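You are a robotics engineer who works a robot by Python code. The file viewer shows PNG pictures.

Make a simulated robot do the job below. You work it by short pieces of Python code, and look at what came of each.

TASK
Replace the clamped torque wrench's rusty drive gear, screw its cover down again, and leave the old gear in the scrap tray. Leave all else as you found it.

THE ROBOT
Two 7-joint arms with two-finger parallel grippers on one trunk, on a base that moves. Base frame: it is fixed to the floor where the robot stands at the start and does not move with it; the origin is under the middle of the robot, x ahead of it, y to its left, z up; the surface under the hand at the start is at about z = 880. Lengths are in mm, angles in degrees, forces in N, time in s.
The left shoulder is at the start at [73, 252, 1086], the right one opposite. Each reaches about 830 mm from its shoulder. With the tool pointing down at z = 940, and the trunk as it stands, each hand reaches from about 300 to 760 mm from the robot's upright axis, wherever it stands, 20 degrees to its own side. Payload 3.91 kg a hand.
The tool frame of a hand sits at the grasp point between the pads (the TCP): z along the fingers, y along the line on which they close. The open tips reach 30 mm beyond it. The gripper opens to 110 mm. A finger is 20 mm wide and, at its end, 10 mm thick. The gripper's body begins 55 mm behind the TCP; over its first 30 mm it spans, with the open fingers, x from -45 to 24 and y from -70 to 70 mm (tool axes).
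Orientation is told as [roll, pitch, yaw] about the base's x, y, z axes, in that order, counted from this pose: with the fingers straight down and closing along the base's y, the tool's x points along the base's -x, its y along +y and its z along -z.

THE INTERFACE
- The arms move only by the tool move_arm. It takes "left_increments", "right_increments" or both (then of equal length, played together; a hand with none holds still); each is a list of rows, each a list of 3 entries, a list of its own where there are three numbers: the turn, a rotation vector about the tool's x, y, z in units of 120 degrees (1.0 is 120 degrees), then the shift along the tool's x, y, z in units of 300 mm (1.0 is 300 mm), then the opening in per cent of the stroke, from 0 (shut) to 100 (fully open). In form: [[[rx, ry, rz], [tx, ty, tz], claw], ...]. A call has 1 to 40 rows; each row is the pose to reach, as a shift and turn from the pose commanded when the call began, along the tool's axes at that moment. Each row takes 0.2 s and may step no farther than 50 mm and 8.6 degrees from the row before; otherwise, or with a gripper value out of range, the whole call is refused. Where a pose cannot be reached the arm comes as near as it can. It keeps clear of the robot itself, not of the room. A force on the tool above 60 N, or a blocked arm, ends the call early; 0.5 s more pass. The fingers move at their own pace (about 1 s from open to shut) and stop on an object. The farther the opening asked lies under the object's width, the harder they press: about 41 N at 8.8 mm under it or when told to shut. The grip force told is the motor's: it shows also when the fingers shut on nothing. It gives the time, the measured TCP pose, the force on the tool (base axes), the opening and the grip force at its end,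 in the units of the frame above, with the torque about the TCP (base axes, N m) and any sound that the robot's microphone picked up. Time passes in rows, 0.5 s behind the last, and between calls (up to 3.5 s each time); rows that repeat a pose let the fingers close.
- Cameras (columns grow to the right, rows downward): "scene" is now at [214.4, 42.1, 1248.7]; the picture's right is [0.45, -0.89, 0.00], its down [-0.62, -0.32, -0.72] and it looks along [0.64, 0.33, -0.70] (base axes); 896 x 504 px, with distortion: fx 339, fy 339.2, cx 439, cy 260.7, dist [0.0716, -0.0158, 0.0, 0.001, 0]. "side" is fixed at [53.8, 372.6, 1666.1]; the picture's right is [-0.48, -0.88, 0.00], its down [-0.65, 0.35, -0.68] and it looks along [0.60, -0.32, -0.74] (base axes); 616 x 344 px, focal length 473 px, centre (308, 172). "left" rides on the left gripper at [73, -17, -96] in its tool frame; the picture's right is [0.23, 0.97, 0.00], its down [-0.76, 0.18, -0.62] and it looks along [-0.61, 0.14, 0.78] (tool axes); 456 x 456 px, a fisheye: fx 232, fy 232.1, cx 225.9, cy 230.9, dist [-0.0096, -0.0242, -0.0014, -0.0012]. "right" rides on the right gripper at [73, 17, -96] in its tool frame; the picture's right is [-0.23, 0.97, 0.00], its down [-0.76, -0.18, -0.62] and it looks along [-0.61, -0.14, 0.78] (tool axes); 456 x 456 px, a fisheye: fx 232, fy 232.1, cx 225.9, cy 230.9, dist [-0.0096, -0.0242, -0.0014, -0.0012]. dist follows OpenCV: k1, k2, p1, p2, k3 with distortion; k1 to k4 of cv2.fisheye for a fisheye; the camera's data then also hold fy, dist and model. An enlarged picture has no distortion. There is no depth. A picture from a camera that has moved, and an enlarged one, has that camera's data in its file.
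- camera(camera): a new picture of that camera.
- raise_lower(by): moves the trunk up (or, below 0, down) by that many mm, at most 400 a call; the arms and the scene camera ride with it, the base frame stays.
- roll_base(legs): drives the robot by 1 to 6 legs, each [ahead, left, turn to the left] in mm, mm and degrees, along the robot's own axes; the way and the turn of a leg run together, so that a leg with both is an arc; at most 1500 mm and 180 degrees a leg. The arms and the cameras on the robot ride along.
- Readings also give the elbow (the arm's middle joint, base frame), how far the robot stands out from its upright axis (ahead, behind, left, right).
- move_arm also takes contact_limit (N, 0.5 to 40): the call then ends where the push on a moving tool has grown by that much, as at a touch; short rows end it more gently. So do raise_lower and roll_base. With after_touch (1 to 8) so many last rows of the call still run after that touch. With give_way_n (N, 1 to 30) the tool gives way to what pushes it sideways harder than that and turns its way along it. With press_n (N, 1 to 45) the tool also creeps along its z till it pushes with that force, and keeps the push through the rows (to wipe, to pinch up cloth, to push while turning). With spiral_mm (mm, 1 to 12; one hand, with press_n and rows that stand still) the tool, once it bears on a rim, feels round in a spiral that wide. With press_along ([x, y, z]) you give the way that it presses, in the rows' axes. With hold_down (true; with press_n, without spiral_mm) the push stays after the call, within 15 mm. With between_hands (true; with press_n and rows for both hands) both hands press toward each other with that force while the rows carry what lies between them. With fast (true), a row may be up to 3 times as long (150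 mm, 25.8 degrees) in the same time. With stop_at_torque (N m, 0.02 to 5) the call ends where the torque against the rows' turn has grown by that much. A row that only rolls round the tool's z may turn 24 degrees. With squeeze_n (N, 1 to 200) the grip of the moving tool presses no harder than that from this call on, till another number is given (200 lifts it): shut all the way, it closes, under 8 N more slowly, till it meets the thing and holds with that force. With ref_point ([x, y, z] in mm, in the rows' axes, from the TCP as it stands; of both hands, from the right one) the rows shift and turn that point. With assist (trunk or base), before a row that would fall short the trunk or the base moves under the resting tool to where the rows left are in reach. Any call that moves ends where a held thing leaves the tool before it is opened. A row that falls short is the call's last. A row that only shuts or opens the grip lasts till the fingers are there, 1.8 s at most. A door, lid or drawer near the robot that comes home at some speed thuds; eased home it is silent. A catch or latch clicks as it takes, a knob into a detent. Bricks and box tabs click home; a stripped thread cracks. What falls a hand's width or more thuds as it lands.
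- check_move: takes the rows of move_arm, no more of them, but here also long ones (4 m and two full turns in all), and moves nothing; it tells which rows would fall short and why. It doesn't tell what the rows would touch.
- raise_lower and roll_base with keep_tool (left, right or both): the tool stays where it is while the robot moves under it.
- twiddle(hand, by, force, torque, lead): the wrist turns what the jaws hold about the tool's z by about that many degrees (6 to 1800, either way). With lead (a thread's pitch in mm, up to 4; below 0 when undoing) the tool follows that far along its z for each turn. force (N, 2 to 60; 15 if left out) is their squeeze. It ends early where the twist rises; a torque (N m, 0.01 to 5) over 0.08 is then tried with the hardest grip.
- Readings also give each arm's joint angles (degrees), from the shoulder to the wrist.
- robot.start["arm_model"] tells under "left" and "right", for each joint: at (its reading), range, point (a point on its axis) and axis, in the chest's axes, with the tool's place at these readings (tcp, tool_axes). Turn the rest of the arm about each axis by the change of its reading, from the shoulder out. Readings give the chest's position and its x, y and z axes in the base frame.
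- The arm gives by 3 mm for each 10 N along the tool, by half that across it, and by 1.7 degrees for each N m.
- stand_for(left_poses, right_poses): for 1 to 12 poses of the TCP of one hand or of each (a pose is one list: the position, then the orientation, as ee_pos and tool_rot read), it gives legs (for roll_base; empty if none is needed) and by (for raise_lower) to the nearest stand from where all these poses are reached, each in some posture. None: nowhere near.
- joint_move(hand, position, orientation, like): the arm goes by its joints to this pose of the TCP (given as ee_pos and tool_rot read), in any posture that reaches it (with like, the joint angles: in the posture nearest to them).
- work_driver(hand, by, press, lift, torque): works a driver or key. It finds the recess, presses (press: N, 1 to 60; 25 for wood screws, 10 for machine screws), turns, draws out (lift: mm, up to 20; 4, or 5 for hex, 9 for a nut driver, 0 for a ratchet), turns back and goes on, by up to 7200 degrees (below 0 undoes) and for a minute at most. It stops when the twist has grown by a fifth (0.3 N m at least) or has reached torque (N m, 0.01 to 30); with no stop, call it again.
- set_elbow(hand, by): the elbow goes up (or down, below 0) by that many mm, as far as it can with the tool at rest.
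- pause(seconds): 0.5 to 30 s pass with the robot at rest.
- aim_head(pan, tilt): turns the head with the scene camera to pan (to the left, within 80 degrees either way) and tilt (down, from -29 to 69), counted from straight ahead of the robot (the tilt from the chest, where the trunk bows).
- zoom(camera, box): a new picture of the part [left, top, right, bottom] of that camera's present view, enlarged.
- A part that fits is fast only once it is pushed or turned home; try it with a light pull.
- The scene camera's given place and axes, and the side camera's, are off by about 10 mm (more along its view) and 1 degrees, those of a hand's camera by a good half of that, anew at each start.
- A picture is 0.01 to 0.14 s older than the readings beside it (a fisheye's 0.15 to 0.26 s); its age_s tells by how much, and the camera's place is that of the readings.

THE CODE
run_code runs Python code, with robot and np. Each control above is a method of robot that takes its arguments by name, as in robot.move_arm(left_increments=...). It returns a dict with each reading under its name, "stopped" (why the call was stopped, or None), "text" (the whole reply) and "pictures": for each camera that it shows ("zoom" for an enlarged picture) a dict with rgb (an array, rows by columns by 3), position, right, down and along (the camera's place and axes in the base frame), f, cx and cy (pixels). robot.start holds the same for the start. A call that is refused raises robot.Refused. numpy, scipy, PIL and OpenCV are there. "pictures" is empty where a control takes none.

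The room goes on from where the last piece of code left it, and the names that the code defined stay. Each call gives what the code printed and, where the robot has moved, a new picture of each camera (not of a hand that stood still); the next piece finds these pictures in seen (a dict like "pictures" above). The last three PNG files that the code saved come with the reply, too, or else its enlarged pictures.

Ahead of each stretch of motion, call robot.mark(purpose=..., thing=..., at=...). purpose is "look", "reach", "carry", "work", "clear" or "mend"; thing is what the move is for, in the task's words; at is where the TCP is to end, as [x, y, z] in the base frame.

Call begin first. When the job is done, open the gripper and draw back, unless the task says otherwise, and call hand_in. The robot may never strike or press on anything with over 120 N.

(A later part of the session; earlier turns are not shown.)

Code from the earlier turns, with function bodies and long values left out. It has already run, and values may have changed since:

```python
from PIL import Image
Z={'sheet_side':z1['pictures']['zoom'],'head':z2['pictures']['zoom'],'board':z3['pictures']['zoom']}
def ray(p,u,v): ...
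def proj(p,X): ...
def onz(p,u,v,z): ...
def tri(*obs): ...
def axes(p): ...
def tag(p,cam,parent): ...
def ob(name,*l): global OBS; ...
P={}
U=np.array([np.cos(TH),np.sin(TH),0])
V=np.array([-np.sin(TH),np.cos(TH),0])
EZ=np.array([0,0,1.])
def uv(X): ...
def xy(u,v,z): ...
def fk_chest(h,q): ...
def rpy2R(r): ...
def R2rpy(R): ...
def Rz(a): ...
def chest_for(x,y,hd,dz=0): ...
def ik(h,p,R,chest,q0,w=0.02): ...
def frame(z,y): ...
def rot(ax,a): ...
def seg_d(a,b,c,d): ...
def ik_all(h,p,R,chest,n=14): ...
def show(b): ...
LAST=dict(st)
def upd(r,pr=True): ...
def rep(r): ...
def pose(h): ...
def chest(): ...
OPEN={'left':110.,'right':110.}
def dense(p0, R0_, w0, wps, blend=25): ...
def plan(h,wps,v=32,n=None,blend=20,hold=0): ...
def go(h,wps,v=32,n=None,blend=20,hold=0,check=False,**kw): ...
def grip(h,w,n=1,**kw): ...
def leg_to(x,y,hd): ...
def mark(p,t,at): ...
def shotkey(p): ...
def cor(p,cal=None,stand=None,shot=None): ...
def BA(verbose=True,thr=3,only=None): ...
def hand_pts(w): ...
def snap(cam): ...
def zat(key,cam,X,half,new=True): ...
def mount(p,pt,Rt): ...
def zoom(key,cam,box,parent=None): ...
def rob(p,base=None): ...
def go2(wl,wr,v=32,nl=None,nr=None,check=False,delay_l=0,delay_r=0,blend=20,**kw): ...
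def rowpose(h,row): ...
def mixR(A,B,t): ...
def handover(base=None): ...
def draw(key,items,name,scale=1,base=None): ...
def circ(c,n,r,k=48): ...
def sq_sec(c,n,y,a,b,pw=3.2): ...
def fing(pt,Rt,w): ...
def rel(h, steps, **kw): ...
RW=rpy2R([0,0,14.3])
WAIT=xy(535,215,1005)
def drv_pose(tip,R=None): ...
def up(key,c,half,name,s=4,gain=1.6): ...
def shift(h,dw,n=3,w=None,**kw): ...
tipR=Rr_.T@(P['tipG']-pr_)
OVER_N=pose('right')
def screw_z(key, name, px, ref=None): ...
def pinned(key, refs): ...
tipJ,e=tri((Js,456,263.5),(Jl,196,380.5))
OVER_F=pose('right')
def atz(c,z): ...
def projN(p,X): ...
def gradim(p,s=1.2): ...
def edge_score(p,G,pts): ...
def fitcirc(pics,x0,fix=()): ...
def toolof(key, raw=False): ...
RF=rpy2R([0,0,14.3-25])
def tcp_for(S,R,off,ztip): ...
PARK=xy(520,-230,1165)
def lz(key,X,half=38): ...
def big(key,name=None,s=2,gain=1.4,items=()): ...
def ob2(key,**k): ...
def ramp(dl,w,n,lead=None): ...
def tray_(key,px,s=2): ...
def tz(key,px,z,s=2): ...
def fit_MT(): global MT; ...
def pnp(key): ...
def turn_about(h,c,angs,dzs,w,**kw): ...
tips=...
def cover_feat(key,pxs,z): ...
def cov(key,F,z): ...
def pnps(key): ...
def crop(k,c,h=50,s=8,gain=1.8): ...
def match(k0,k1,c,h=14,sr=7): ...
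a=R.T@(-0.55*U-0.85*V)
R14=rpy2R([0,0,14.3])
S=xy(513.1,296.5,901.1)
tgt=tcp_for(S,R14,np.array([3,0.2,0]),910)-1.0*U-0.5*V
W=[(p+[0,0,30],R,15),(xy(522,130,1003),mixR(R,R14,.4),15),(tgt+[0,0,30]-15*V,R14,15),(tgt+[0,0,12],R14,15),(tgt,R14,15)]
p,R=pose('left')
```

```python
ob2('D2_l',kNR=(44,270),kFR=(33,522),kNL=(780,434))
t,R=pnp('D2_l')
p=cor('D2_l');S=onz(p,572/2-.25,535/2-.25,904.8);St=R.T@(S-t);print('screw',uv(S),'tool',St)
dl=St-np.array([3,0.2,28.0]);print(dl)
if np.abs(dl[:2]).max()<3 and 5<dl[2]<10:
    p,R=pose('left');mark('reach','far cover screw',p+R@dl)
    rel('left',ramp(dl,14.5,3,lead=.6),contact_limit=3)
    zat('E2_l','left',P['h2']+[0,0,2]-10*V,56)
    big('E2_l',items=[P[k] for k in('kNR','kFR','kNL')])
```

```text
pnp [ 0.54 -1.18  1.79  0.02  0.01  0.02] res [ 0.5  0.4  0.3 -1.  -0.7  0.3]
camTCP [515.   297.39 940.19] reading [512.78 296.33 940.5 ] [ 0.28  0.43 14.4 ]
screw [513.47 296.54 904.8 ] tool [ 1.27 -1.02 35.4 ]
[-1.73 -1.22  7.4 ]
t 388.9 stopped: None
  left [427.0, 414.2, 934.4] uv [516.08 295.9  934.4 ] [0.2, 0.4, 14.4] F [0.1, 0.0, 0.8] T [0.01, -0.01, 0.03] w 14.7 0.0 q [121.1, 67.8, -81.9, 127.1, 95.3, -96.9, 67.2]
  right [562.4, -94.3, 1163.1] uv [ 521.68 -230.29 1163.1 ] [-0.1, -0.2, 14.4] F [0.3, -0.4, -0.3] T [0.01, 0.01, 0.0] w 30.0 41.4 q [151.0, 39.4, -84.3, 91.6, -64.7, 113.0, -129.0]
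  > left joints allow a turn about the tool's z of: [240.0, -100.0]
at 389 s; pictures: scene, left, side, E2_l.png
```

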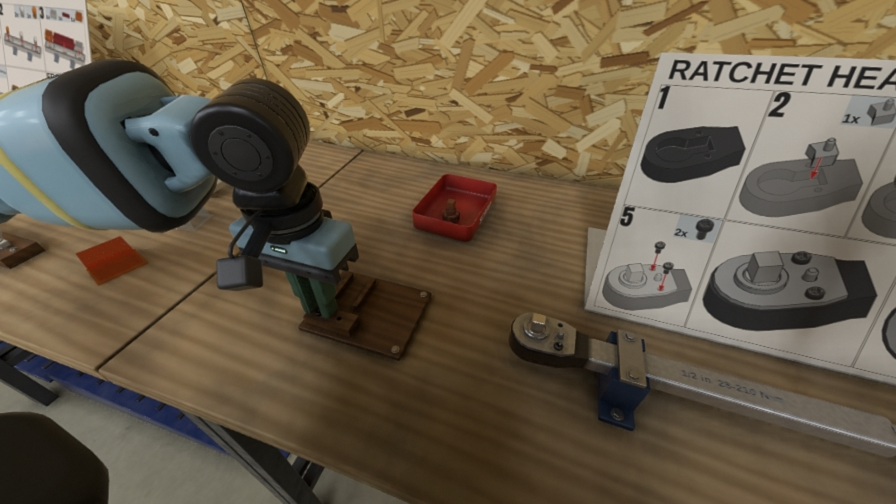

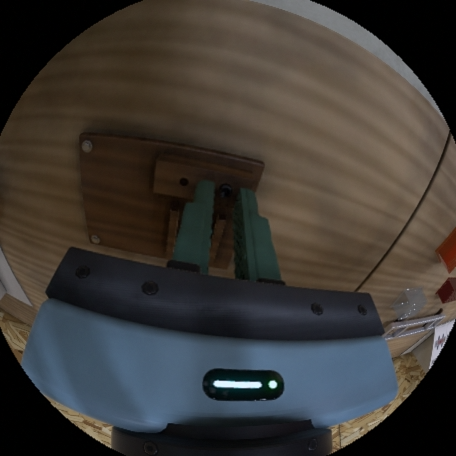

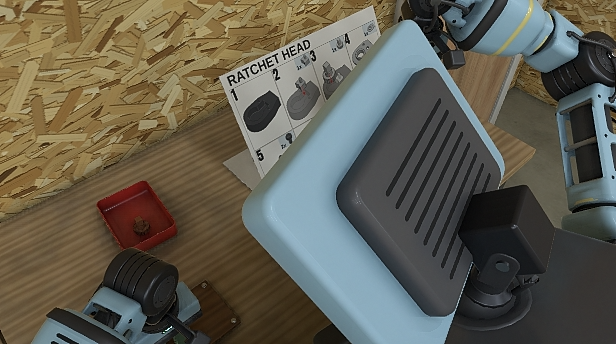

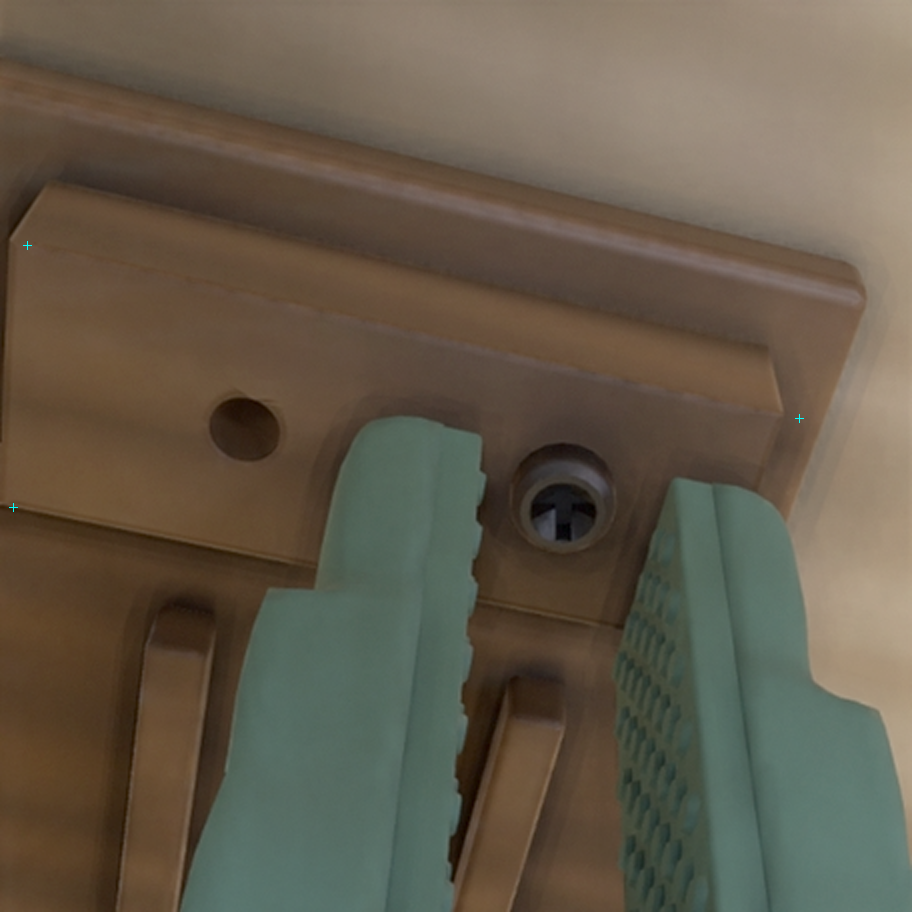

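```python
ob2('E2_l',kNR=(10,240),kFR=(-1,504,3),kNL=(783,413))
t,R=pnp('E2_l')
p=cor('E2_l');S=onz(p,563/2-.25,515/2-.25,904.8);St=R.T@(S-t);print('screw',uv(S),'tool',St)
```

```text
pnp [ 1.28  0.41 -0.   -0.01  0.02  0.01] res [ 0.1  0.  -0.1 -0.3  0.2  0.2]
camTCP [518.24 296.26 933.87] reading [516.08 295.9  934.4 ] [ 0.25  0.35 14.4 ]
screw [513.14 296.23 904.8 ] tool [ 4.92 -0.15 29.1 ]
at 389 s; pictures: none, as the robot has not moved
```

```python
p,R=pose('left');dl=np.array([1.4,-0.3,1.2])
mark('reach','far cover screw',p+R@dl)
rel('left',[(dl,14.5),(dl,0)],squeeze_n=25)
zat('F2_l','left',P['h2']+[0,0,2]-8*V,56)
big('F2_l',items=[P[k] for k in('kNR','kFR','kNL')])
```

```text
t 389.9 stopped: None
  left [424.9, 413.0, 932.1] uv [513.75 295.25 932.1 ] [0.2, 0.2, 14.4] F [-0.3, -0.2, -0.4] T [-0.02, -0.03, 0.01] w 8.0 31.3 q [123.4, 68.2, -84.5, 127.5, 95.5, -95.8, 67.3]
  right [562.3, -94.5, 1163.2] uv [ 521.54 -230.46 1163.2 ] [-0.1, -0.2, 14.4] F [-0.5, -0.1, -1.4] T [0.0, -0.02, 0.0] w 30.0 41.0 q [151.1, 39.4, -84.3, 91.5, -64.7, 113.0, -129.0]
  > left joints allow a turn about the tool's z of: [240.0, -100.0]
at 390 s; pictures: scene, left, side, F2_l.png
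```

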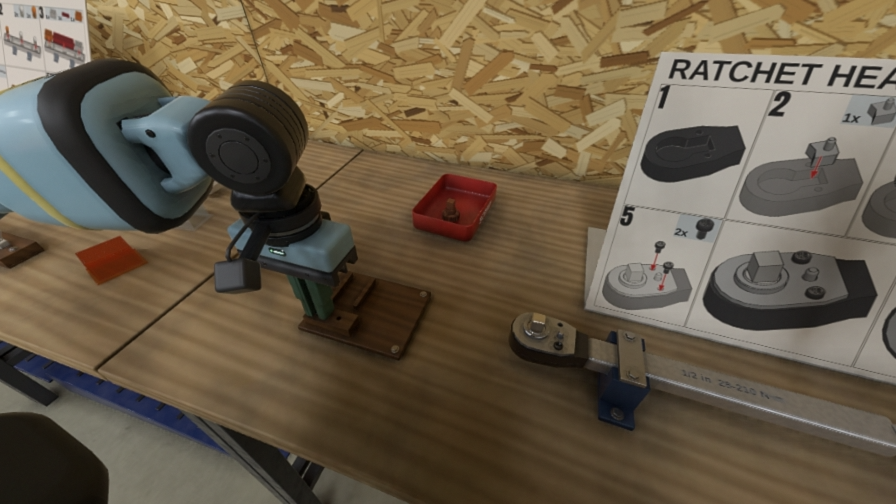

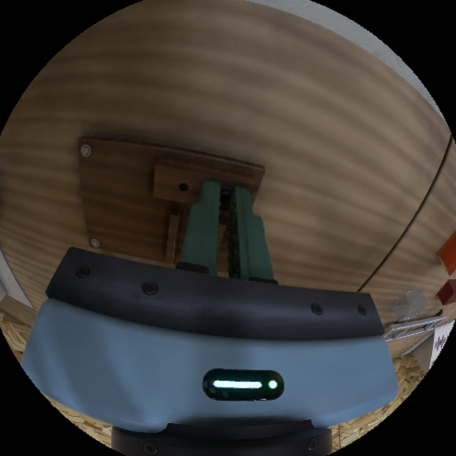

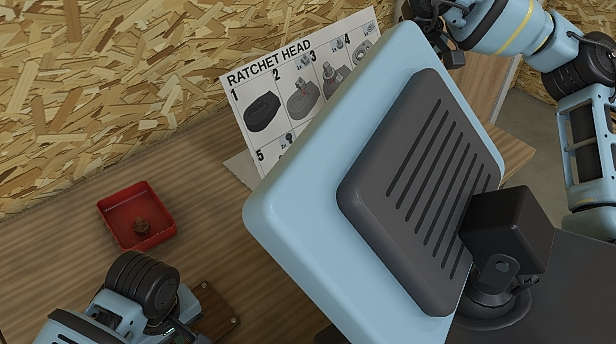

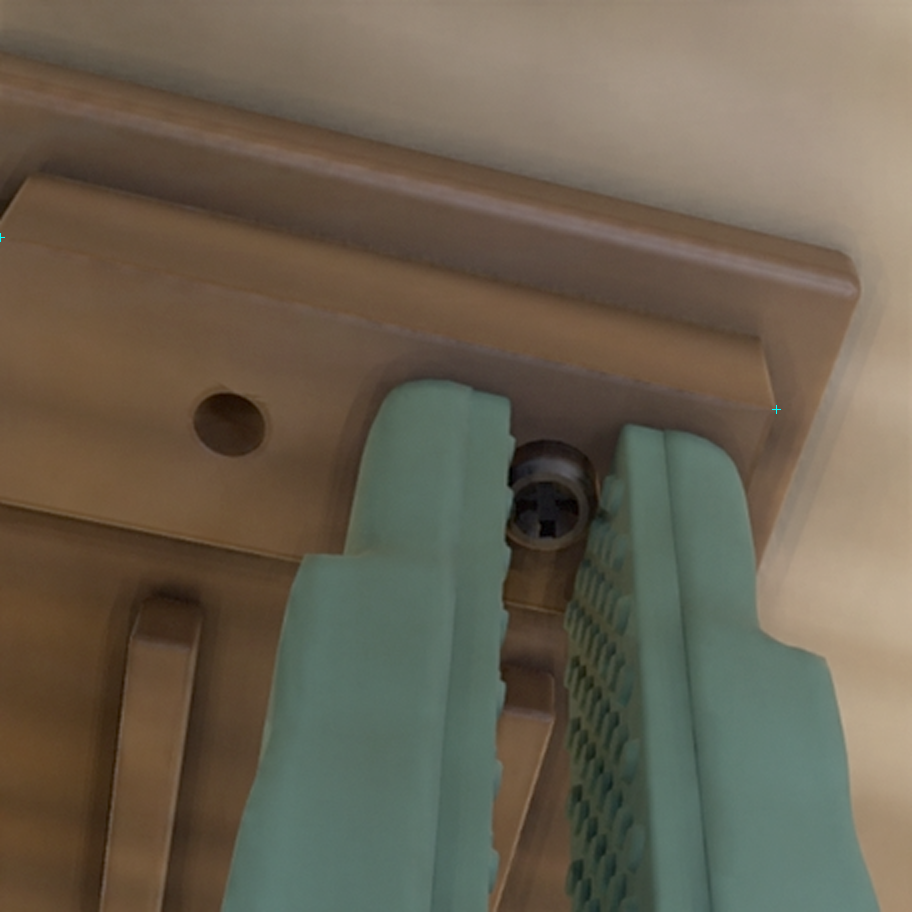

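```python
Hd=tz('F2_l',(547,513),27.9);print(Hd)
S=xy(564.3,16.1,932.4);tgt=S-RF@np.array([Hd[0],0.2,0]);tgt[2]=980;tgt=tgt-1.3*U-0.5*V;print(uv(tgt))
mark('carry','far cover screw',tgt)
rel('left',[([0,0,-3],0),([0,0,-8],0),([0,0,-16],0)],contact_limit=8)
p,R=pose('left')
if not LAST['stopped'] and LAST['left_grip_width']>7:
    go('left',[(p+[0,0,22],R),(xy(545,160,1010),mixR(R,RF,.6)),(tgt+[0,0,30]+12*V,RF),(tgt+[0,0,14],RF),(tgt,RF)],v=28,blend=12,hold=2)
    zat('G2_l','left',xy(552,18,932),50);zat('G2_c','left',(P['c1N']+P['c1F'])/2,62);zat('G2_z','left',P['tF']+[0,0,8],19);zat('G2_s','scene',P['sN']+[0,0,8],42)
    big('G2_l',items=[circ(P['tF']+[0,0,3],EZ,2.75),P['pin']]);big('G2_c',items=[P['c1N'],P['c1F'],P['c1foot']]);big('G2_z',gain=2)
```

```text
[ 1.49  0.22 27.9 ]
[564.26  14.79 980.  ]
t 391.1 stopped: None
  left [425.4, 412.4, 948.3] uv [514.08 294.55 948.3 ] [0.2, 0.1, 14.4] F [0.2, 0.2, -0.2] T [0.0, 0.02, -0.02] w 7.9 30.9 q [124.9, 67.8, -83.0, 126.9, 97.6, -97.7, 67.4]
  right [562.3, -94.3, 1163.2] uv [ 521.59 -230.27 1163.2 ] [-0.1, -0.2, 14.4] F [-0.5, 0.1, -1.3] T [0.03, 0.01, 0.02] w 30.0 41.0 q [151.1, 39.3, -84.3, 91.5, -64.7, 113.0, -129.0]
  > left joints allow a turn about the tool's z of: [240.0, -100.0]
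t 394.3 stopped: None
  left [543.8, 155.3, 982.4] uv [565.31  16.17 982.4 ] [-0.3, -0.1, -10.5] F [0.2, 0.4, 0.3] T [0.04, -0.01, -0.03] w 7.9 31.1 q [128.6, 17.3, -83.7, 94.0, 97.8, -97.6, 60.4]
  right [562.2, -94.3, 1163.3] uv [ 521.49 -230.24 1163.3 ] [-0.1, -0.2, 14.4] F [-0.2, 0.9, -0.8] T [0.01, 0.0, 0.02] w 30.0 41.3 q [151.6, 39.3, -84.8, 91.4, -64.4, 112.8, -129.1]
  > left joints allow a turn about the tool's z of: [230.0, -110.0]
at 394 s; pictures: scene, left, side, G2_l.png, G2_c.png, G2_z.png
```

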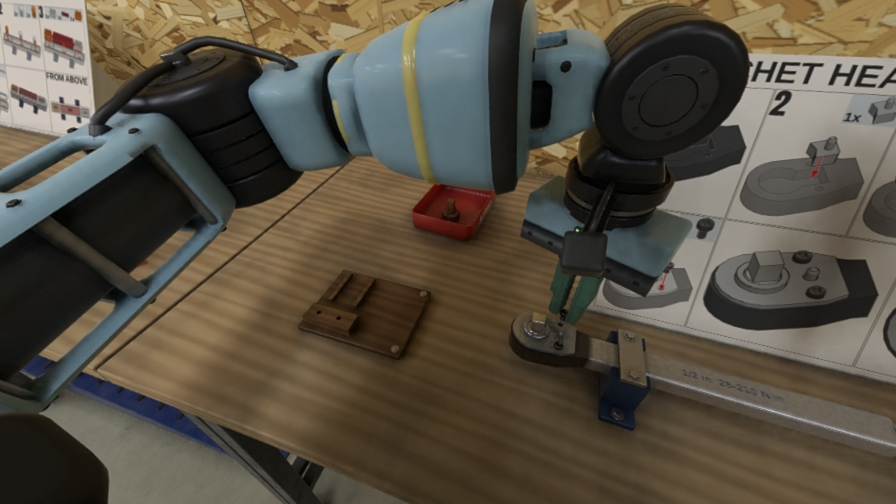

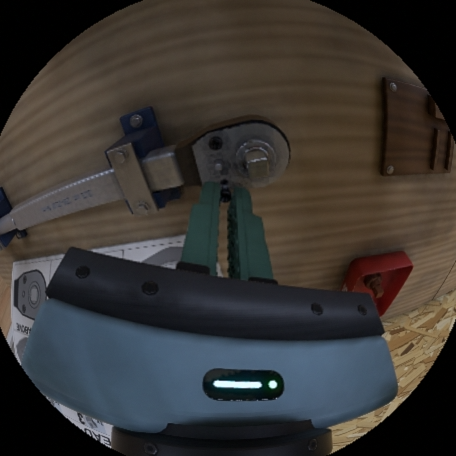

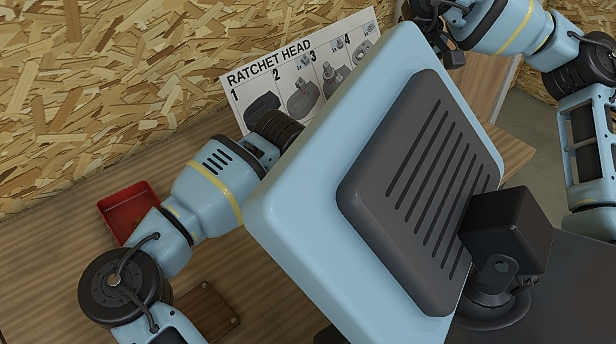

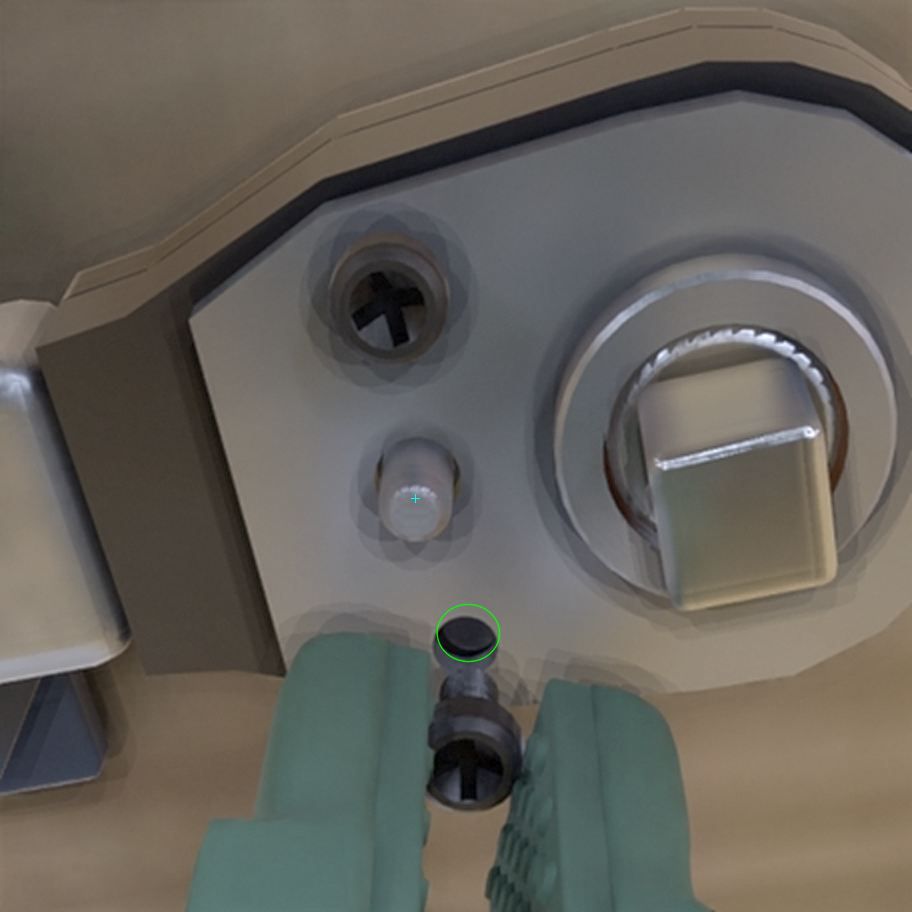

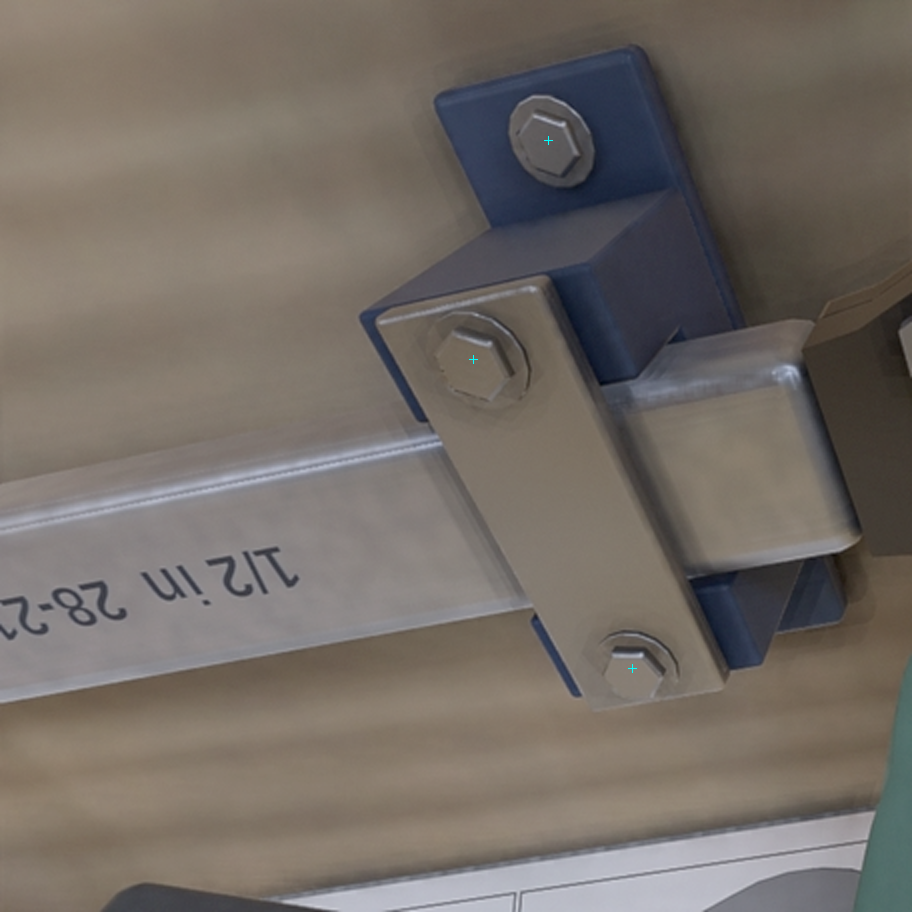

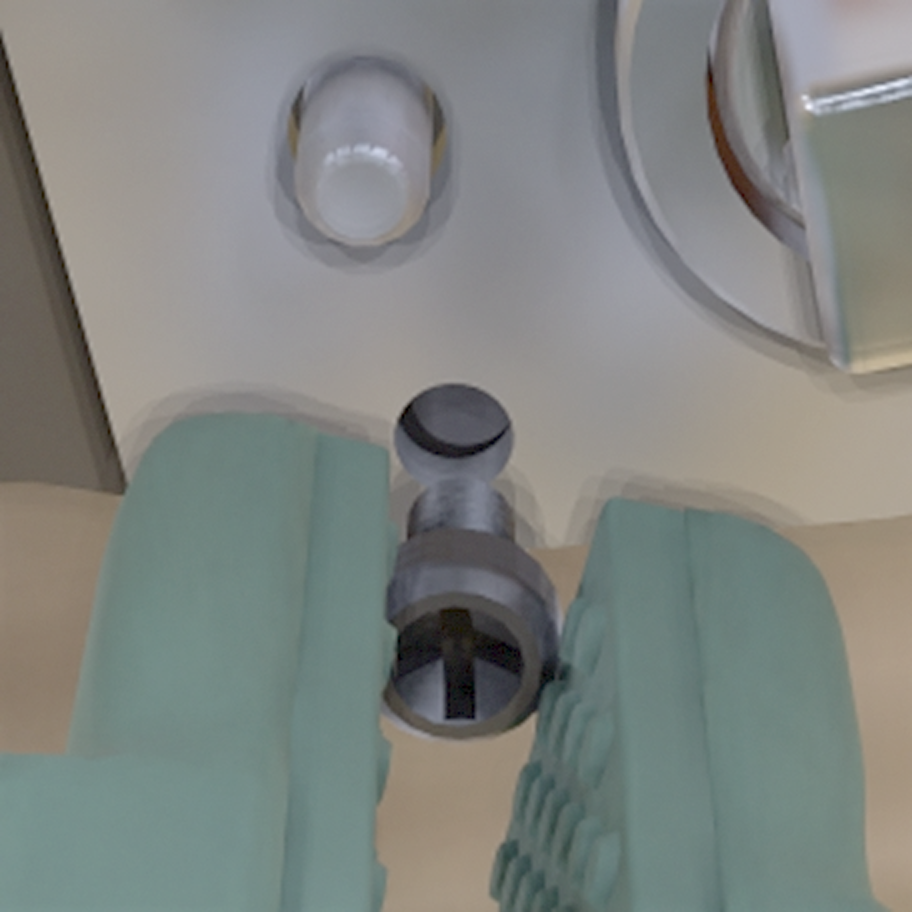

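```python
ob2('G2_c',c1N=(473,367),c1F=(633,677),c1foot=(548,146,2))
t,R=pnp('G2_l')
p=cor('G2_l');pz=cor('G2_z')
print('cN',uv(onz(p,190/2-.25,320/2-.25,932.4)),'pin',uv(onz(p,414/2-.25,513/2-.25,939.4)),'sN',uv(onz(p,387/2-.25,311/2-.25,939.5)))
hF=onz(pz,454/2-.25,435/2-.25,932.4);print('hF',uv(hF))
Hd=tz('G2_z',(459,665),27.9);print('head',Hd,uv(t+R@Hd))
E=t+R@(Hd+[0,0,13.6]);print('end',uv(E))
big('G2_z',items=[circ(hF,EZ,2.75),circ(P['tF'],EZ,2.75),circ(E,R[:,2],2.25),circ(t+R@Hd,R[:,2],3.6)],gain=2)
```

```text
pnp [-0.08 -0.94  0.2   0.02  0.    0.01] res [-0.1  0.2 -0.  -0.7  0.1  0.2]
camTCP [566.29  15.85 981.49] reading [565.31  16.17 982.4 ] [ -0.43  -0.01 -10.44]
cN [532.65   0.37 932.4 ] pin [548.7   15.11 939.4 ] sN [532.86  16.56 939.5 ]
hF [564.33  16.09 932.4 ]
head [ 1.8   0.11 27.9 ] [564.61  16.52 953.59]
end [564.57  16.42 939.99]
at 394 s; pictures: G2_z.png
```

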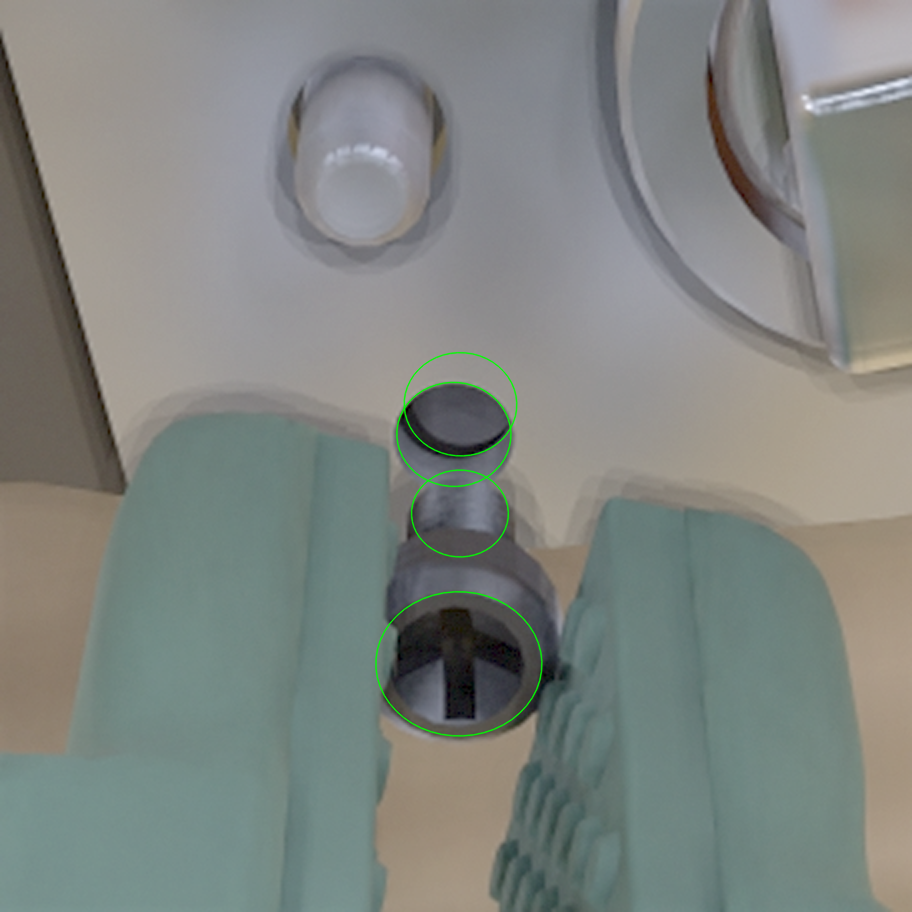

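```python
p,R=pose('left')
a=R.T@(-0.6*U-0.2*V+np.array([0,0,-5.5]))
mark('carry','far cover screw',p+[0,0,-14])
rel('left',ramp(a,0,3,lead=.6),contact_limit=3)
zat('H2_l','left',xy(552,18,932),50);zat('H2_c','left',(P['c1N']+P['c1F'])/2,62);zat('H2_z','left',P['tF']+[0,0,8],19);zat('H2_s','scene',P['sF']+[0,0,8],21)
big('H2_c',items=[P['c1N'],P['c1F'],P['c1foot']]);big('H2_z',gain=2);big('H2_s',gain=1.8,s=1)
```

```text
t 395.2 stopped: None
  left [542.9, 154.0, 975.5] uv [564.12  15.13 975.5 ] [-0.3, -0.1, -10.5] F [0.0, 0.3, 0.2] T [0.0, -0.02, 0.02] w 7.9 31.4 q [128.0, 17.4, -84.0, 94.4, 97.3, -97.1, 60.6]
  right [562.4, -94.3, 1163.1] uv [ 521.68 -230.29 1163.1 ] [-0.1, -0.2, 14.4] F [0.1, -0.3, -1.1] T [0.0, 0.0, 0.01] w 30.0 41.0 q [151.6, 39.3, -84.8, 91.4, -64.4, 112.8, -129.1]
  > left joints allow a turn about the tool's z of: [230.0, -110.0]
at 395 s; pictures: scene, left, side, H2_c.png, H2_z.png, H2_s.png
```

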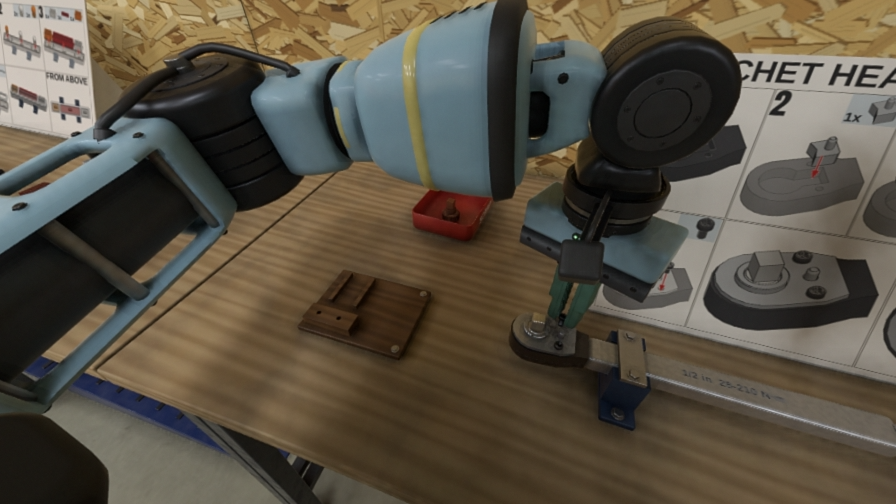

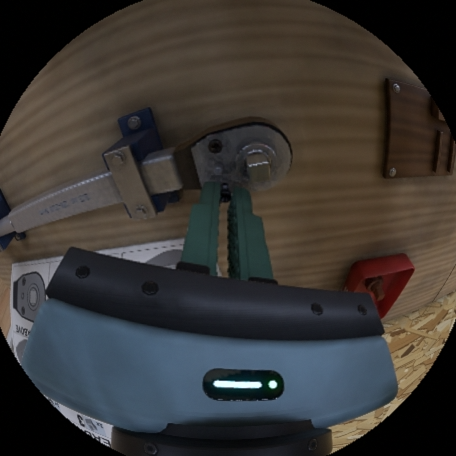

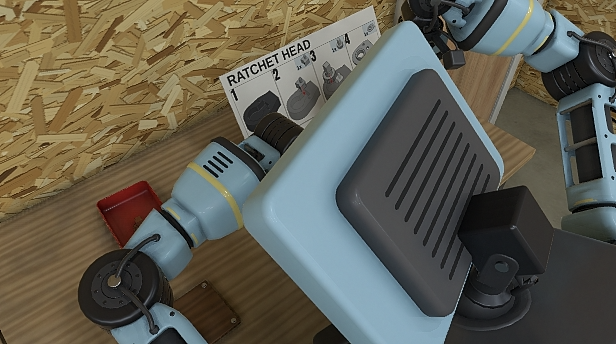

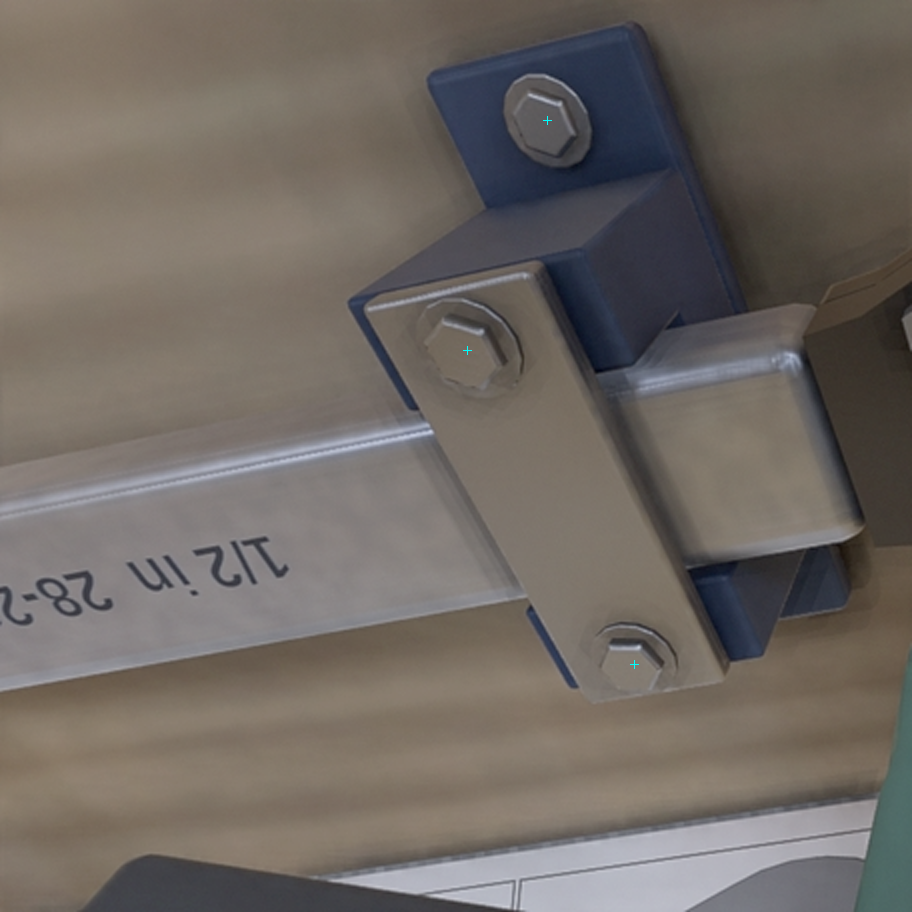

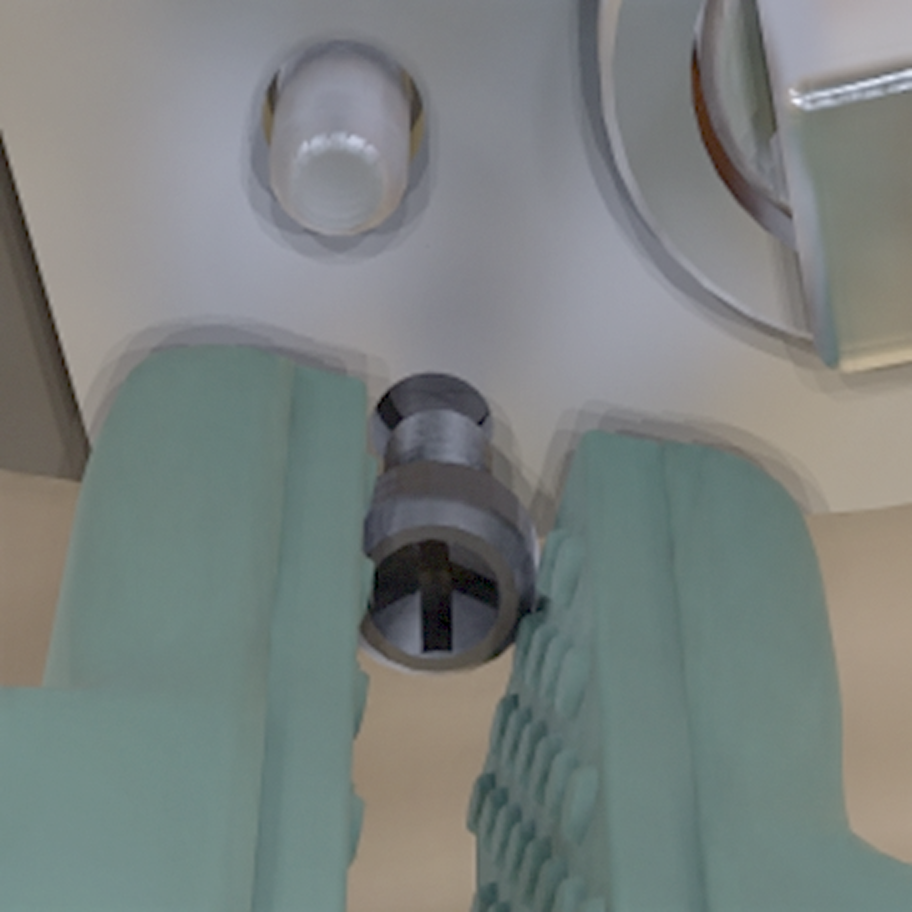

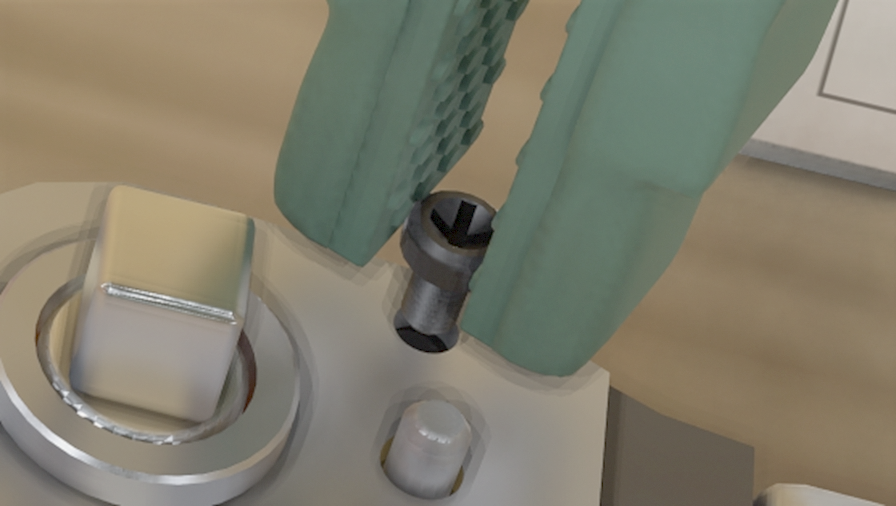

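```python
ob2('H2_c',c1N=(465,354),c1F=(633,667),c1foot=(545,125,2))
t,R=pnp('H2_l')
pz=cor('H2_z');hF=onz(pz,431/2-.25,428/2-.25,932.4);print('hF',uv(hF))
Hd=tz('H2_z',(437,598),27.9);E=t+R@(Hd+[0,0,13.5]);print('end',uv(E))
d=xy(564.2,16.25,0)-E;d[2]=0;print(uv(d))
if np.linalg.norm(d)<1:
    p,R=pose('left');a=R.T@d
    dz=E[2]-926.0
    rel('left',[(a+[0,0,z],0) for z in np.linspace(1.3,dz+1.0,7)],contact_limit=2.5)
    zat('I2_l','left',xy(552,18,932),50);zat('I2_c','left',(P['c1N']+P['c1F'])/2,62);zat('I2_z','left',P['tF']+[0,0,8],19);zat('I2_s','scene',P['sF']+[0,0,8],21)
    big('I2_c',items=[P['c1N'],P['c1F'],P['c1foot']]);big('I2_z',gain=2);big('I2_s',gain=1.8,s=1)
```

```text
pnp [ 0.31 -0.33 -0.12  0.01  0.    0.01] res [ 0.2 -0.1 -0.2  0.2  0.  -0.3]
camTCP [566.23  15.17 975.97] reading [564.12  15.13 975.5 ] [ -0.4   -0.04 -10.47]
hF [564.63  15.41 932.4 ]
end [564.58  15.78 934.57]
[-0.38  0.47  0.  ]
t 397.2 stopped: stopped in row 7 (left hand): the force on the tool changed by as much as was asked; the commanded pose now lies on the row's line, as far along as the tool got
  left [543.5, 153.6, 967.2] uv [564.6  14.6 967.2] [-0.3, -0.1, -10.5] F [0.6, 0.9, 0.0] T [-0.03, 0.0, -0.01] w 7.9 30.7 q [127.1, 17.6, -84.4, 94.8, 96.4, -96.5, 60.7]
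  right [562.3, -94.3, 1163.2] uv [ 521.59 -230.27 1163.2 ] [-0.1, -0.2, 14.4] F [-0.6, 1.1, -0.7] T [-0.01, -0.04, -0.01] w 29.8 40.7 q [151.6, 39.3, -84.8, 91.4, -64.4, 112.8, -129.1]
  > left joints allow a turn about the tool's z of: [230.0, -110.0]
  > stopped in row 7 (left hand): the force on the tool changed by as much as was asked; the commanded pose now lies on the row's line, as far along as the tool got
at 397 s; pictures: scene, left, side, I2_c.png, I2_z.png, I2_s.png
```

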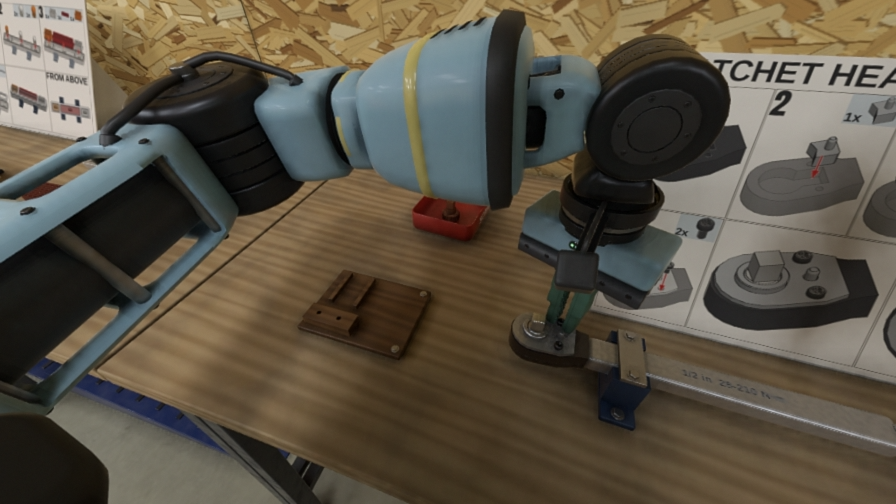

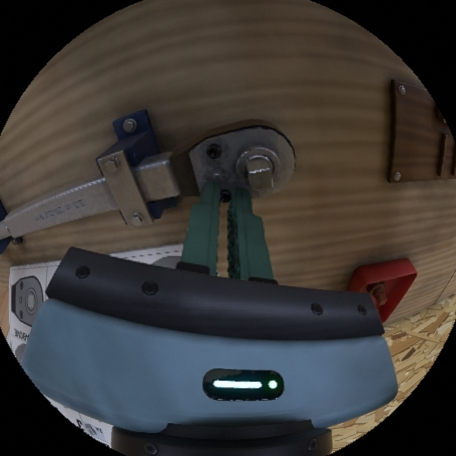

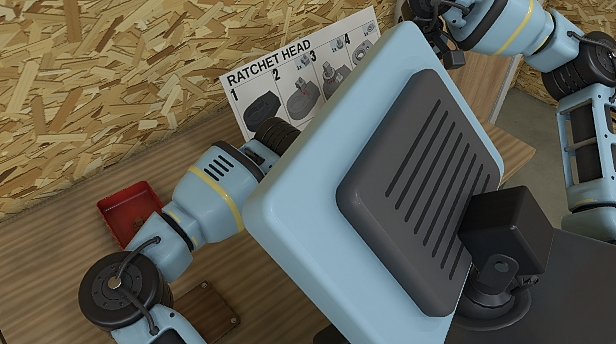

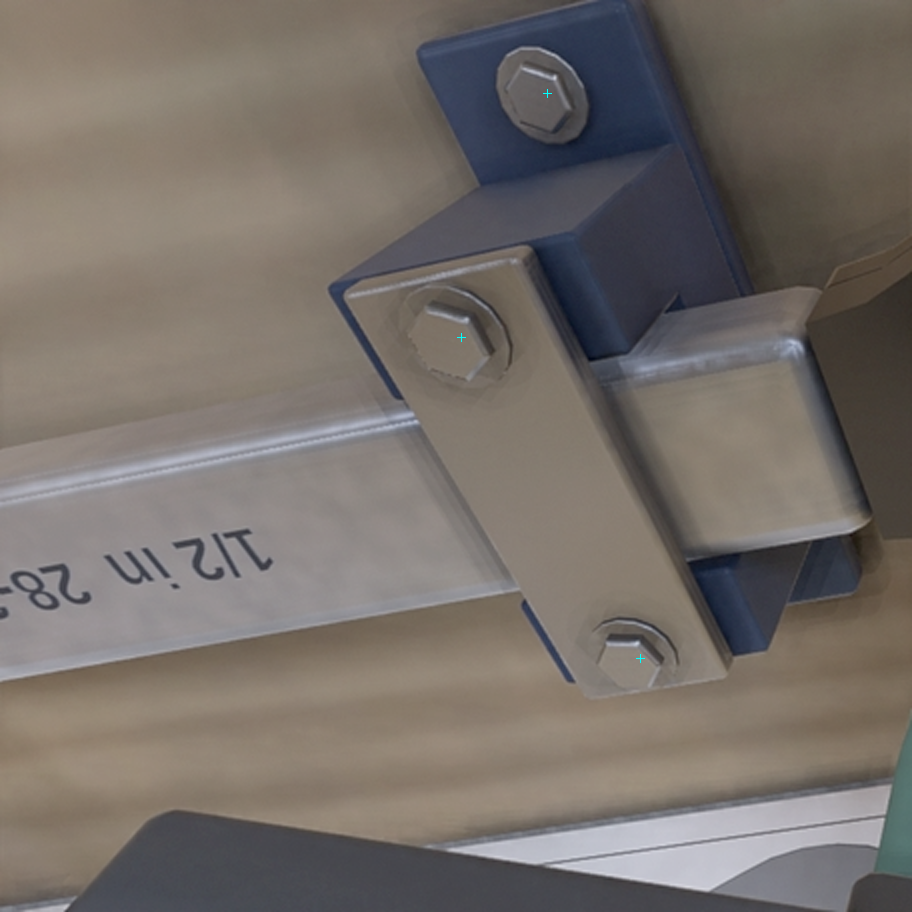

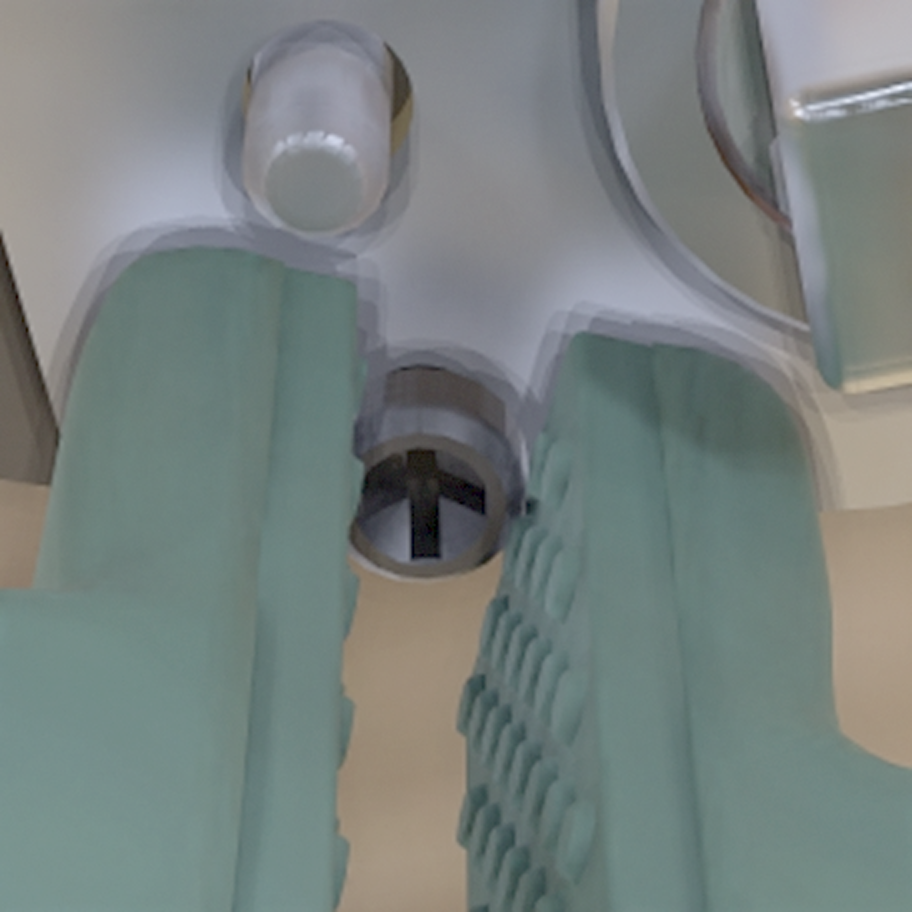

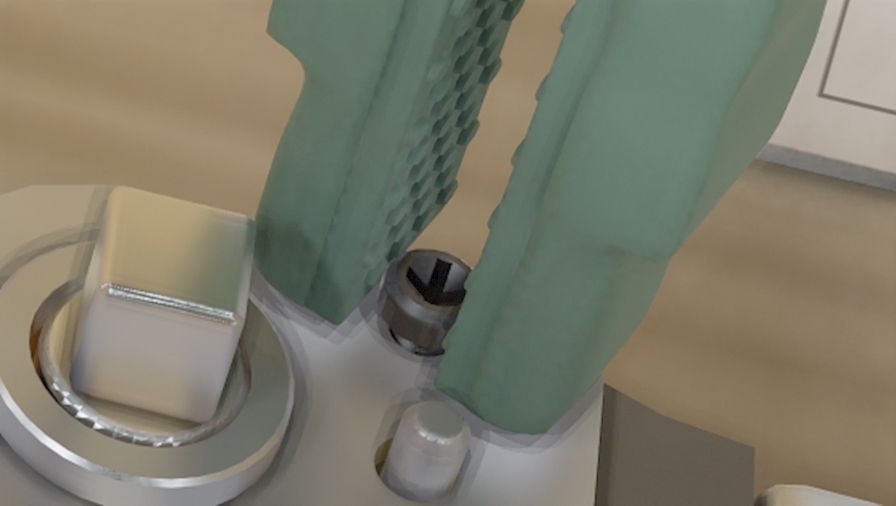

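```python
ob2('I2_c',c1N=(450,343),c1F=(630,663),c1foot=(538,99,2))
t,R=pnp('I2_l')
Hd=tz('I2_z',(426,505),27.9);print('head',Hd,uv(t+R@Hd))
print(OVER_N,OVER_F,WAIT,R2rpy(RW),PARK)
print(pose('right'),OPEN)
zat('J2_r','right',pose('right')[0]+pose('right')[1]@[0,0,165],30)
big('J2_r');
p,R=pose('right')
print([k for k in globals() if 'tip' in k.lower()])
```

```text
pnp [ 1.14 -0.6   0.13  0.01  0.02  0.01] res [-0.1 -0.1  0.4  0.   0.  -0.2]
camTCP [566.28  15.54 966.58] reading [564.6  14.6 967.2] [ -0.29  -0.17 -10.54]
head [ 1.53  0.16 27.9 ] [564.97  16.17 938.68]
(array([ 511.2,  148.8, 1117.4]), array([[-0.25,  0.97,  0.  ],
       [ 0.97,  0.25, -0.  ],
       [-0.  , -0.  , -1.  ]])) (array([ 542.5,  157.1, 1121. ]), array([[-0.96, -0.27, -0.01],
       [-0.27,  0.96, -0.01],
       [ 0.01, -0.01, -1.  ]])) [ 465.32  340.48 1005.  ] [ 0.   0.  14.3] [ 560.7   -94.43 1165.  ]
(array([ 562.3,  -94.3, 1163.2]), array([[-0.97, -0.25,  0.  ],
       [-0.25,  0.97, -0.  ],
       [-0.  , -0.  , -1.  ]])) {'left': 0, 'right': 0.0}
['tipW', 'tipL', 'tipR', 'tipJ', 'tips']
at 397 s; pictures: J2_r.png
```

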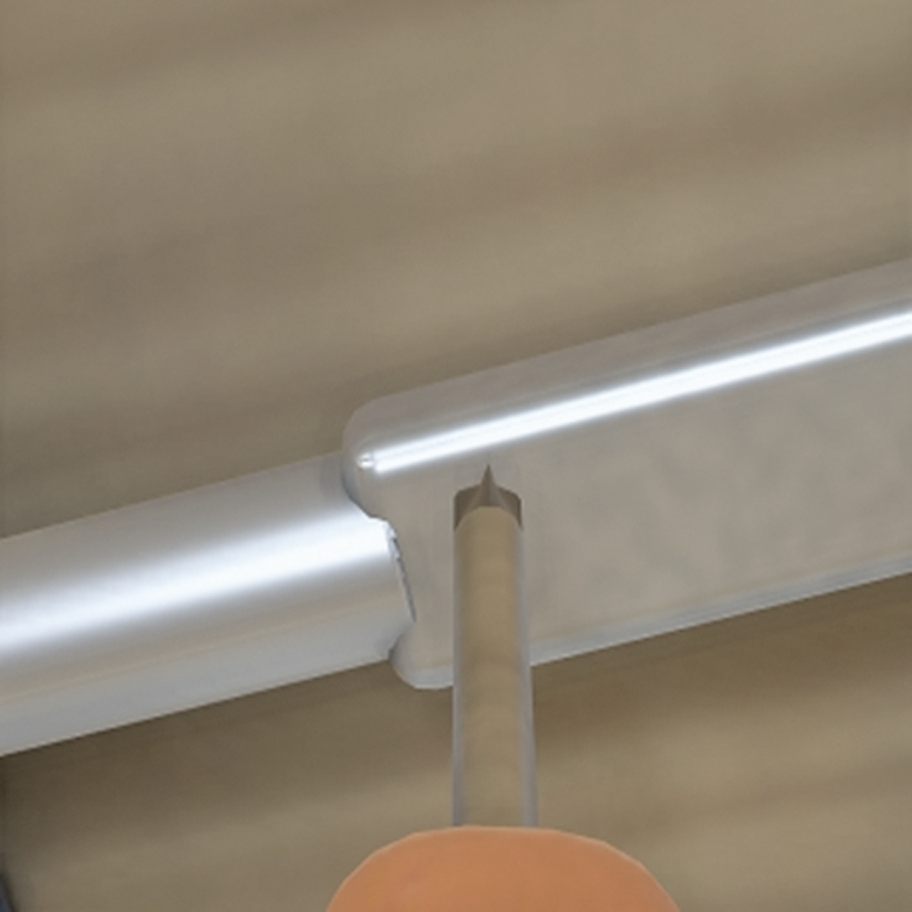

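```python
pr,RR_=pose('right')
def rtip(key,px,z,s=2):
    p=cor(key);o,d=ray(p,px[0]/s-.25,px[1]/s-.25);pp,R=pose('right');o=R.T@(o-pp);d=R.T@d;return o+d*(z-o[2])/d[2]
print(rtip('J2_r',(488,466),175),tipR,tipJ,tips)
zat('J2_s','scene',pr+RR_@[0,0,165],30)
draw('J2_s',[pr+RR_@[-1,1,175]],'js.png')
```

```text
[ -1.52   2.49 175.  ] [ -2.23   1.84 176.4 ] [513.47 145.98 939.1 ] [[ 15.63  -4.06]
 [ 14.51  -6.66]
 [ 16.    -1.28]
 [ 15.88   1.53]
 [ 15.46   4.34]
 [ 14.59   7.01]
 [ 13.27  -8.97]
 [ 11.47 -11.08]
 [  9.22 -12.93]
 [ 13.06   9.5 ]
 [  6.85 -14.31]]
at 397 s; pictures: js.png
```

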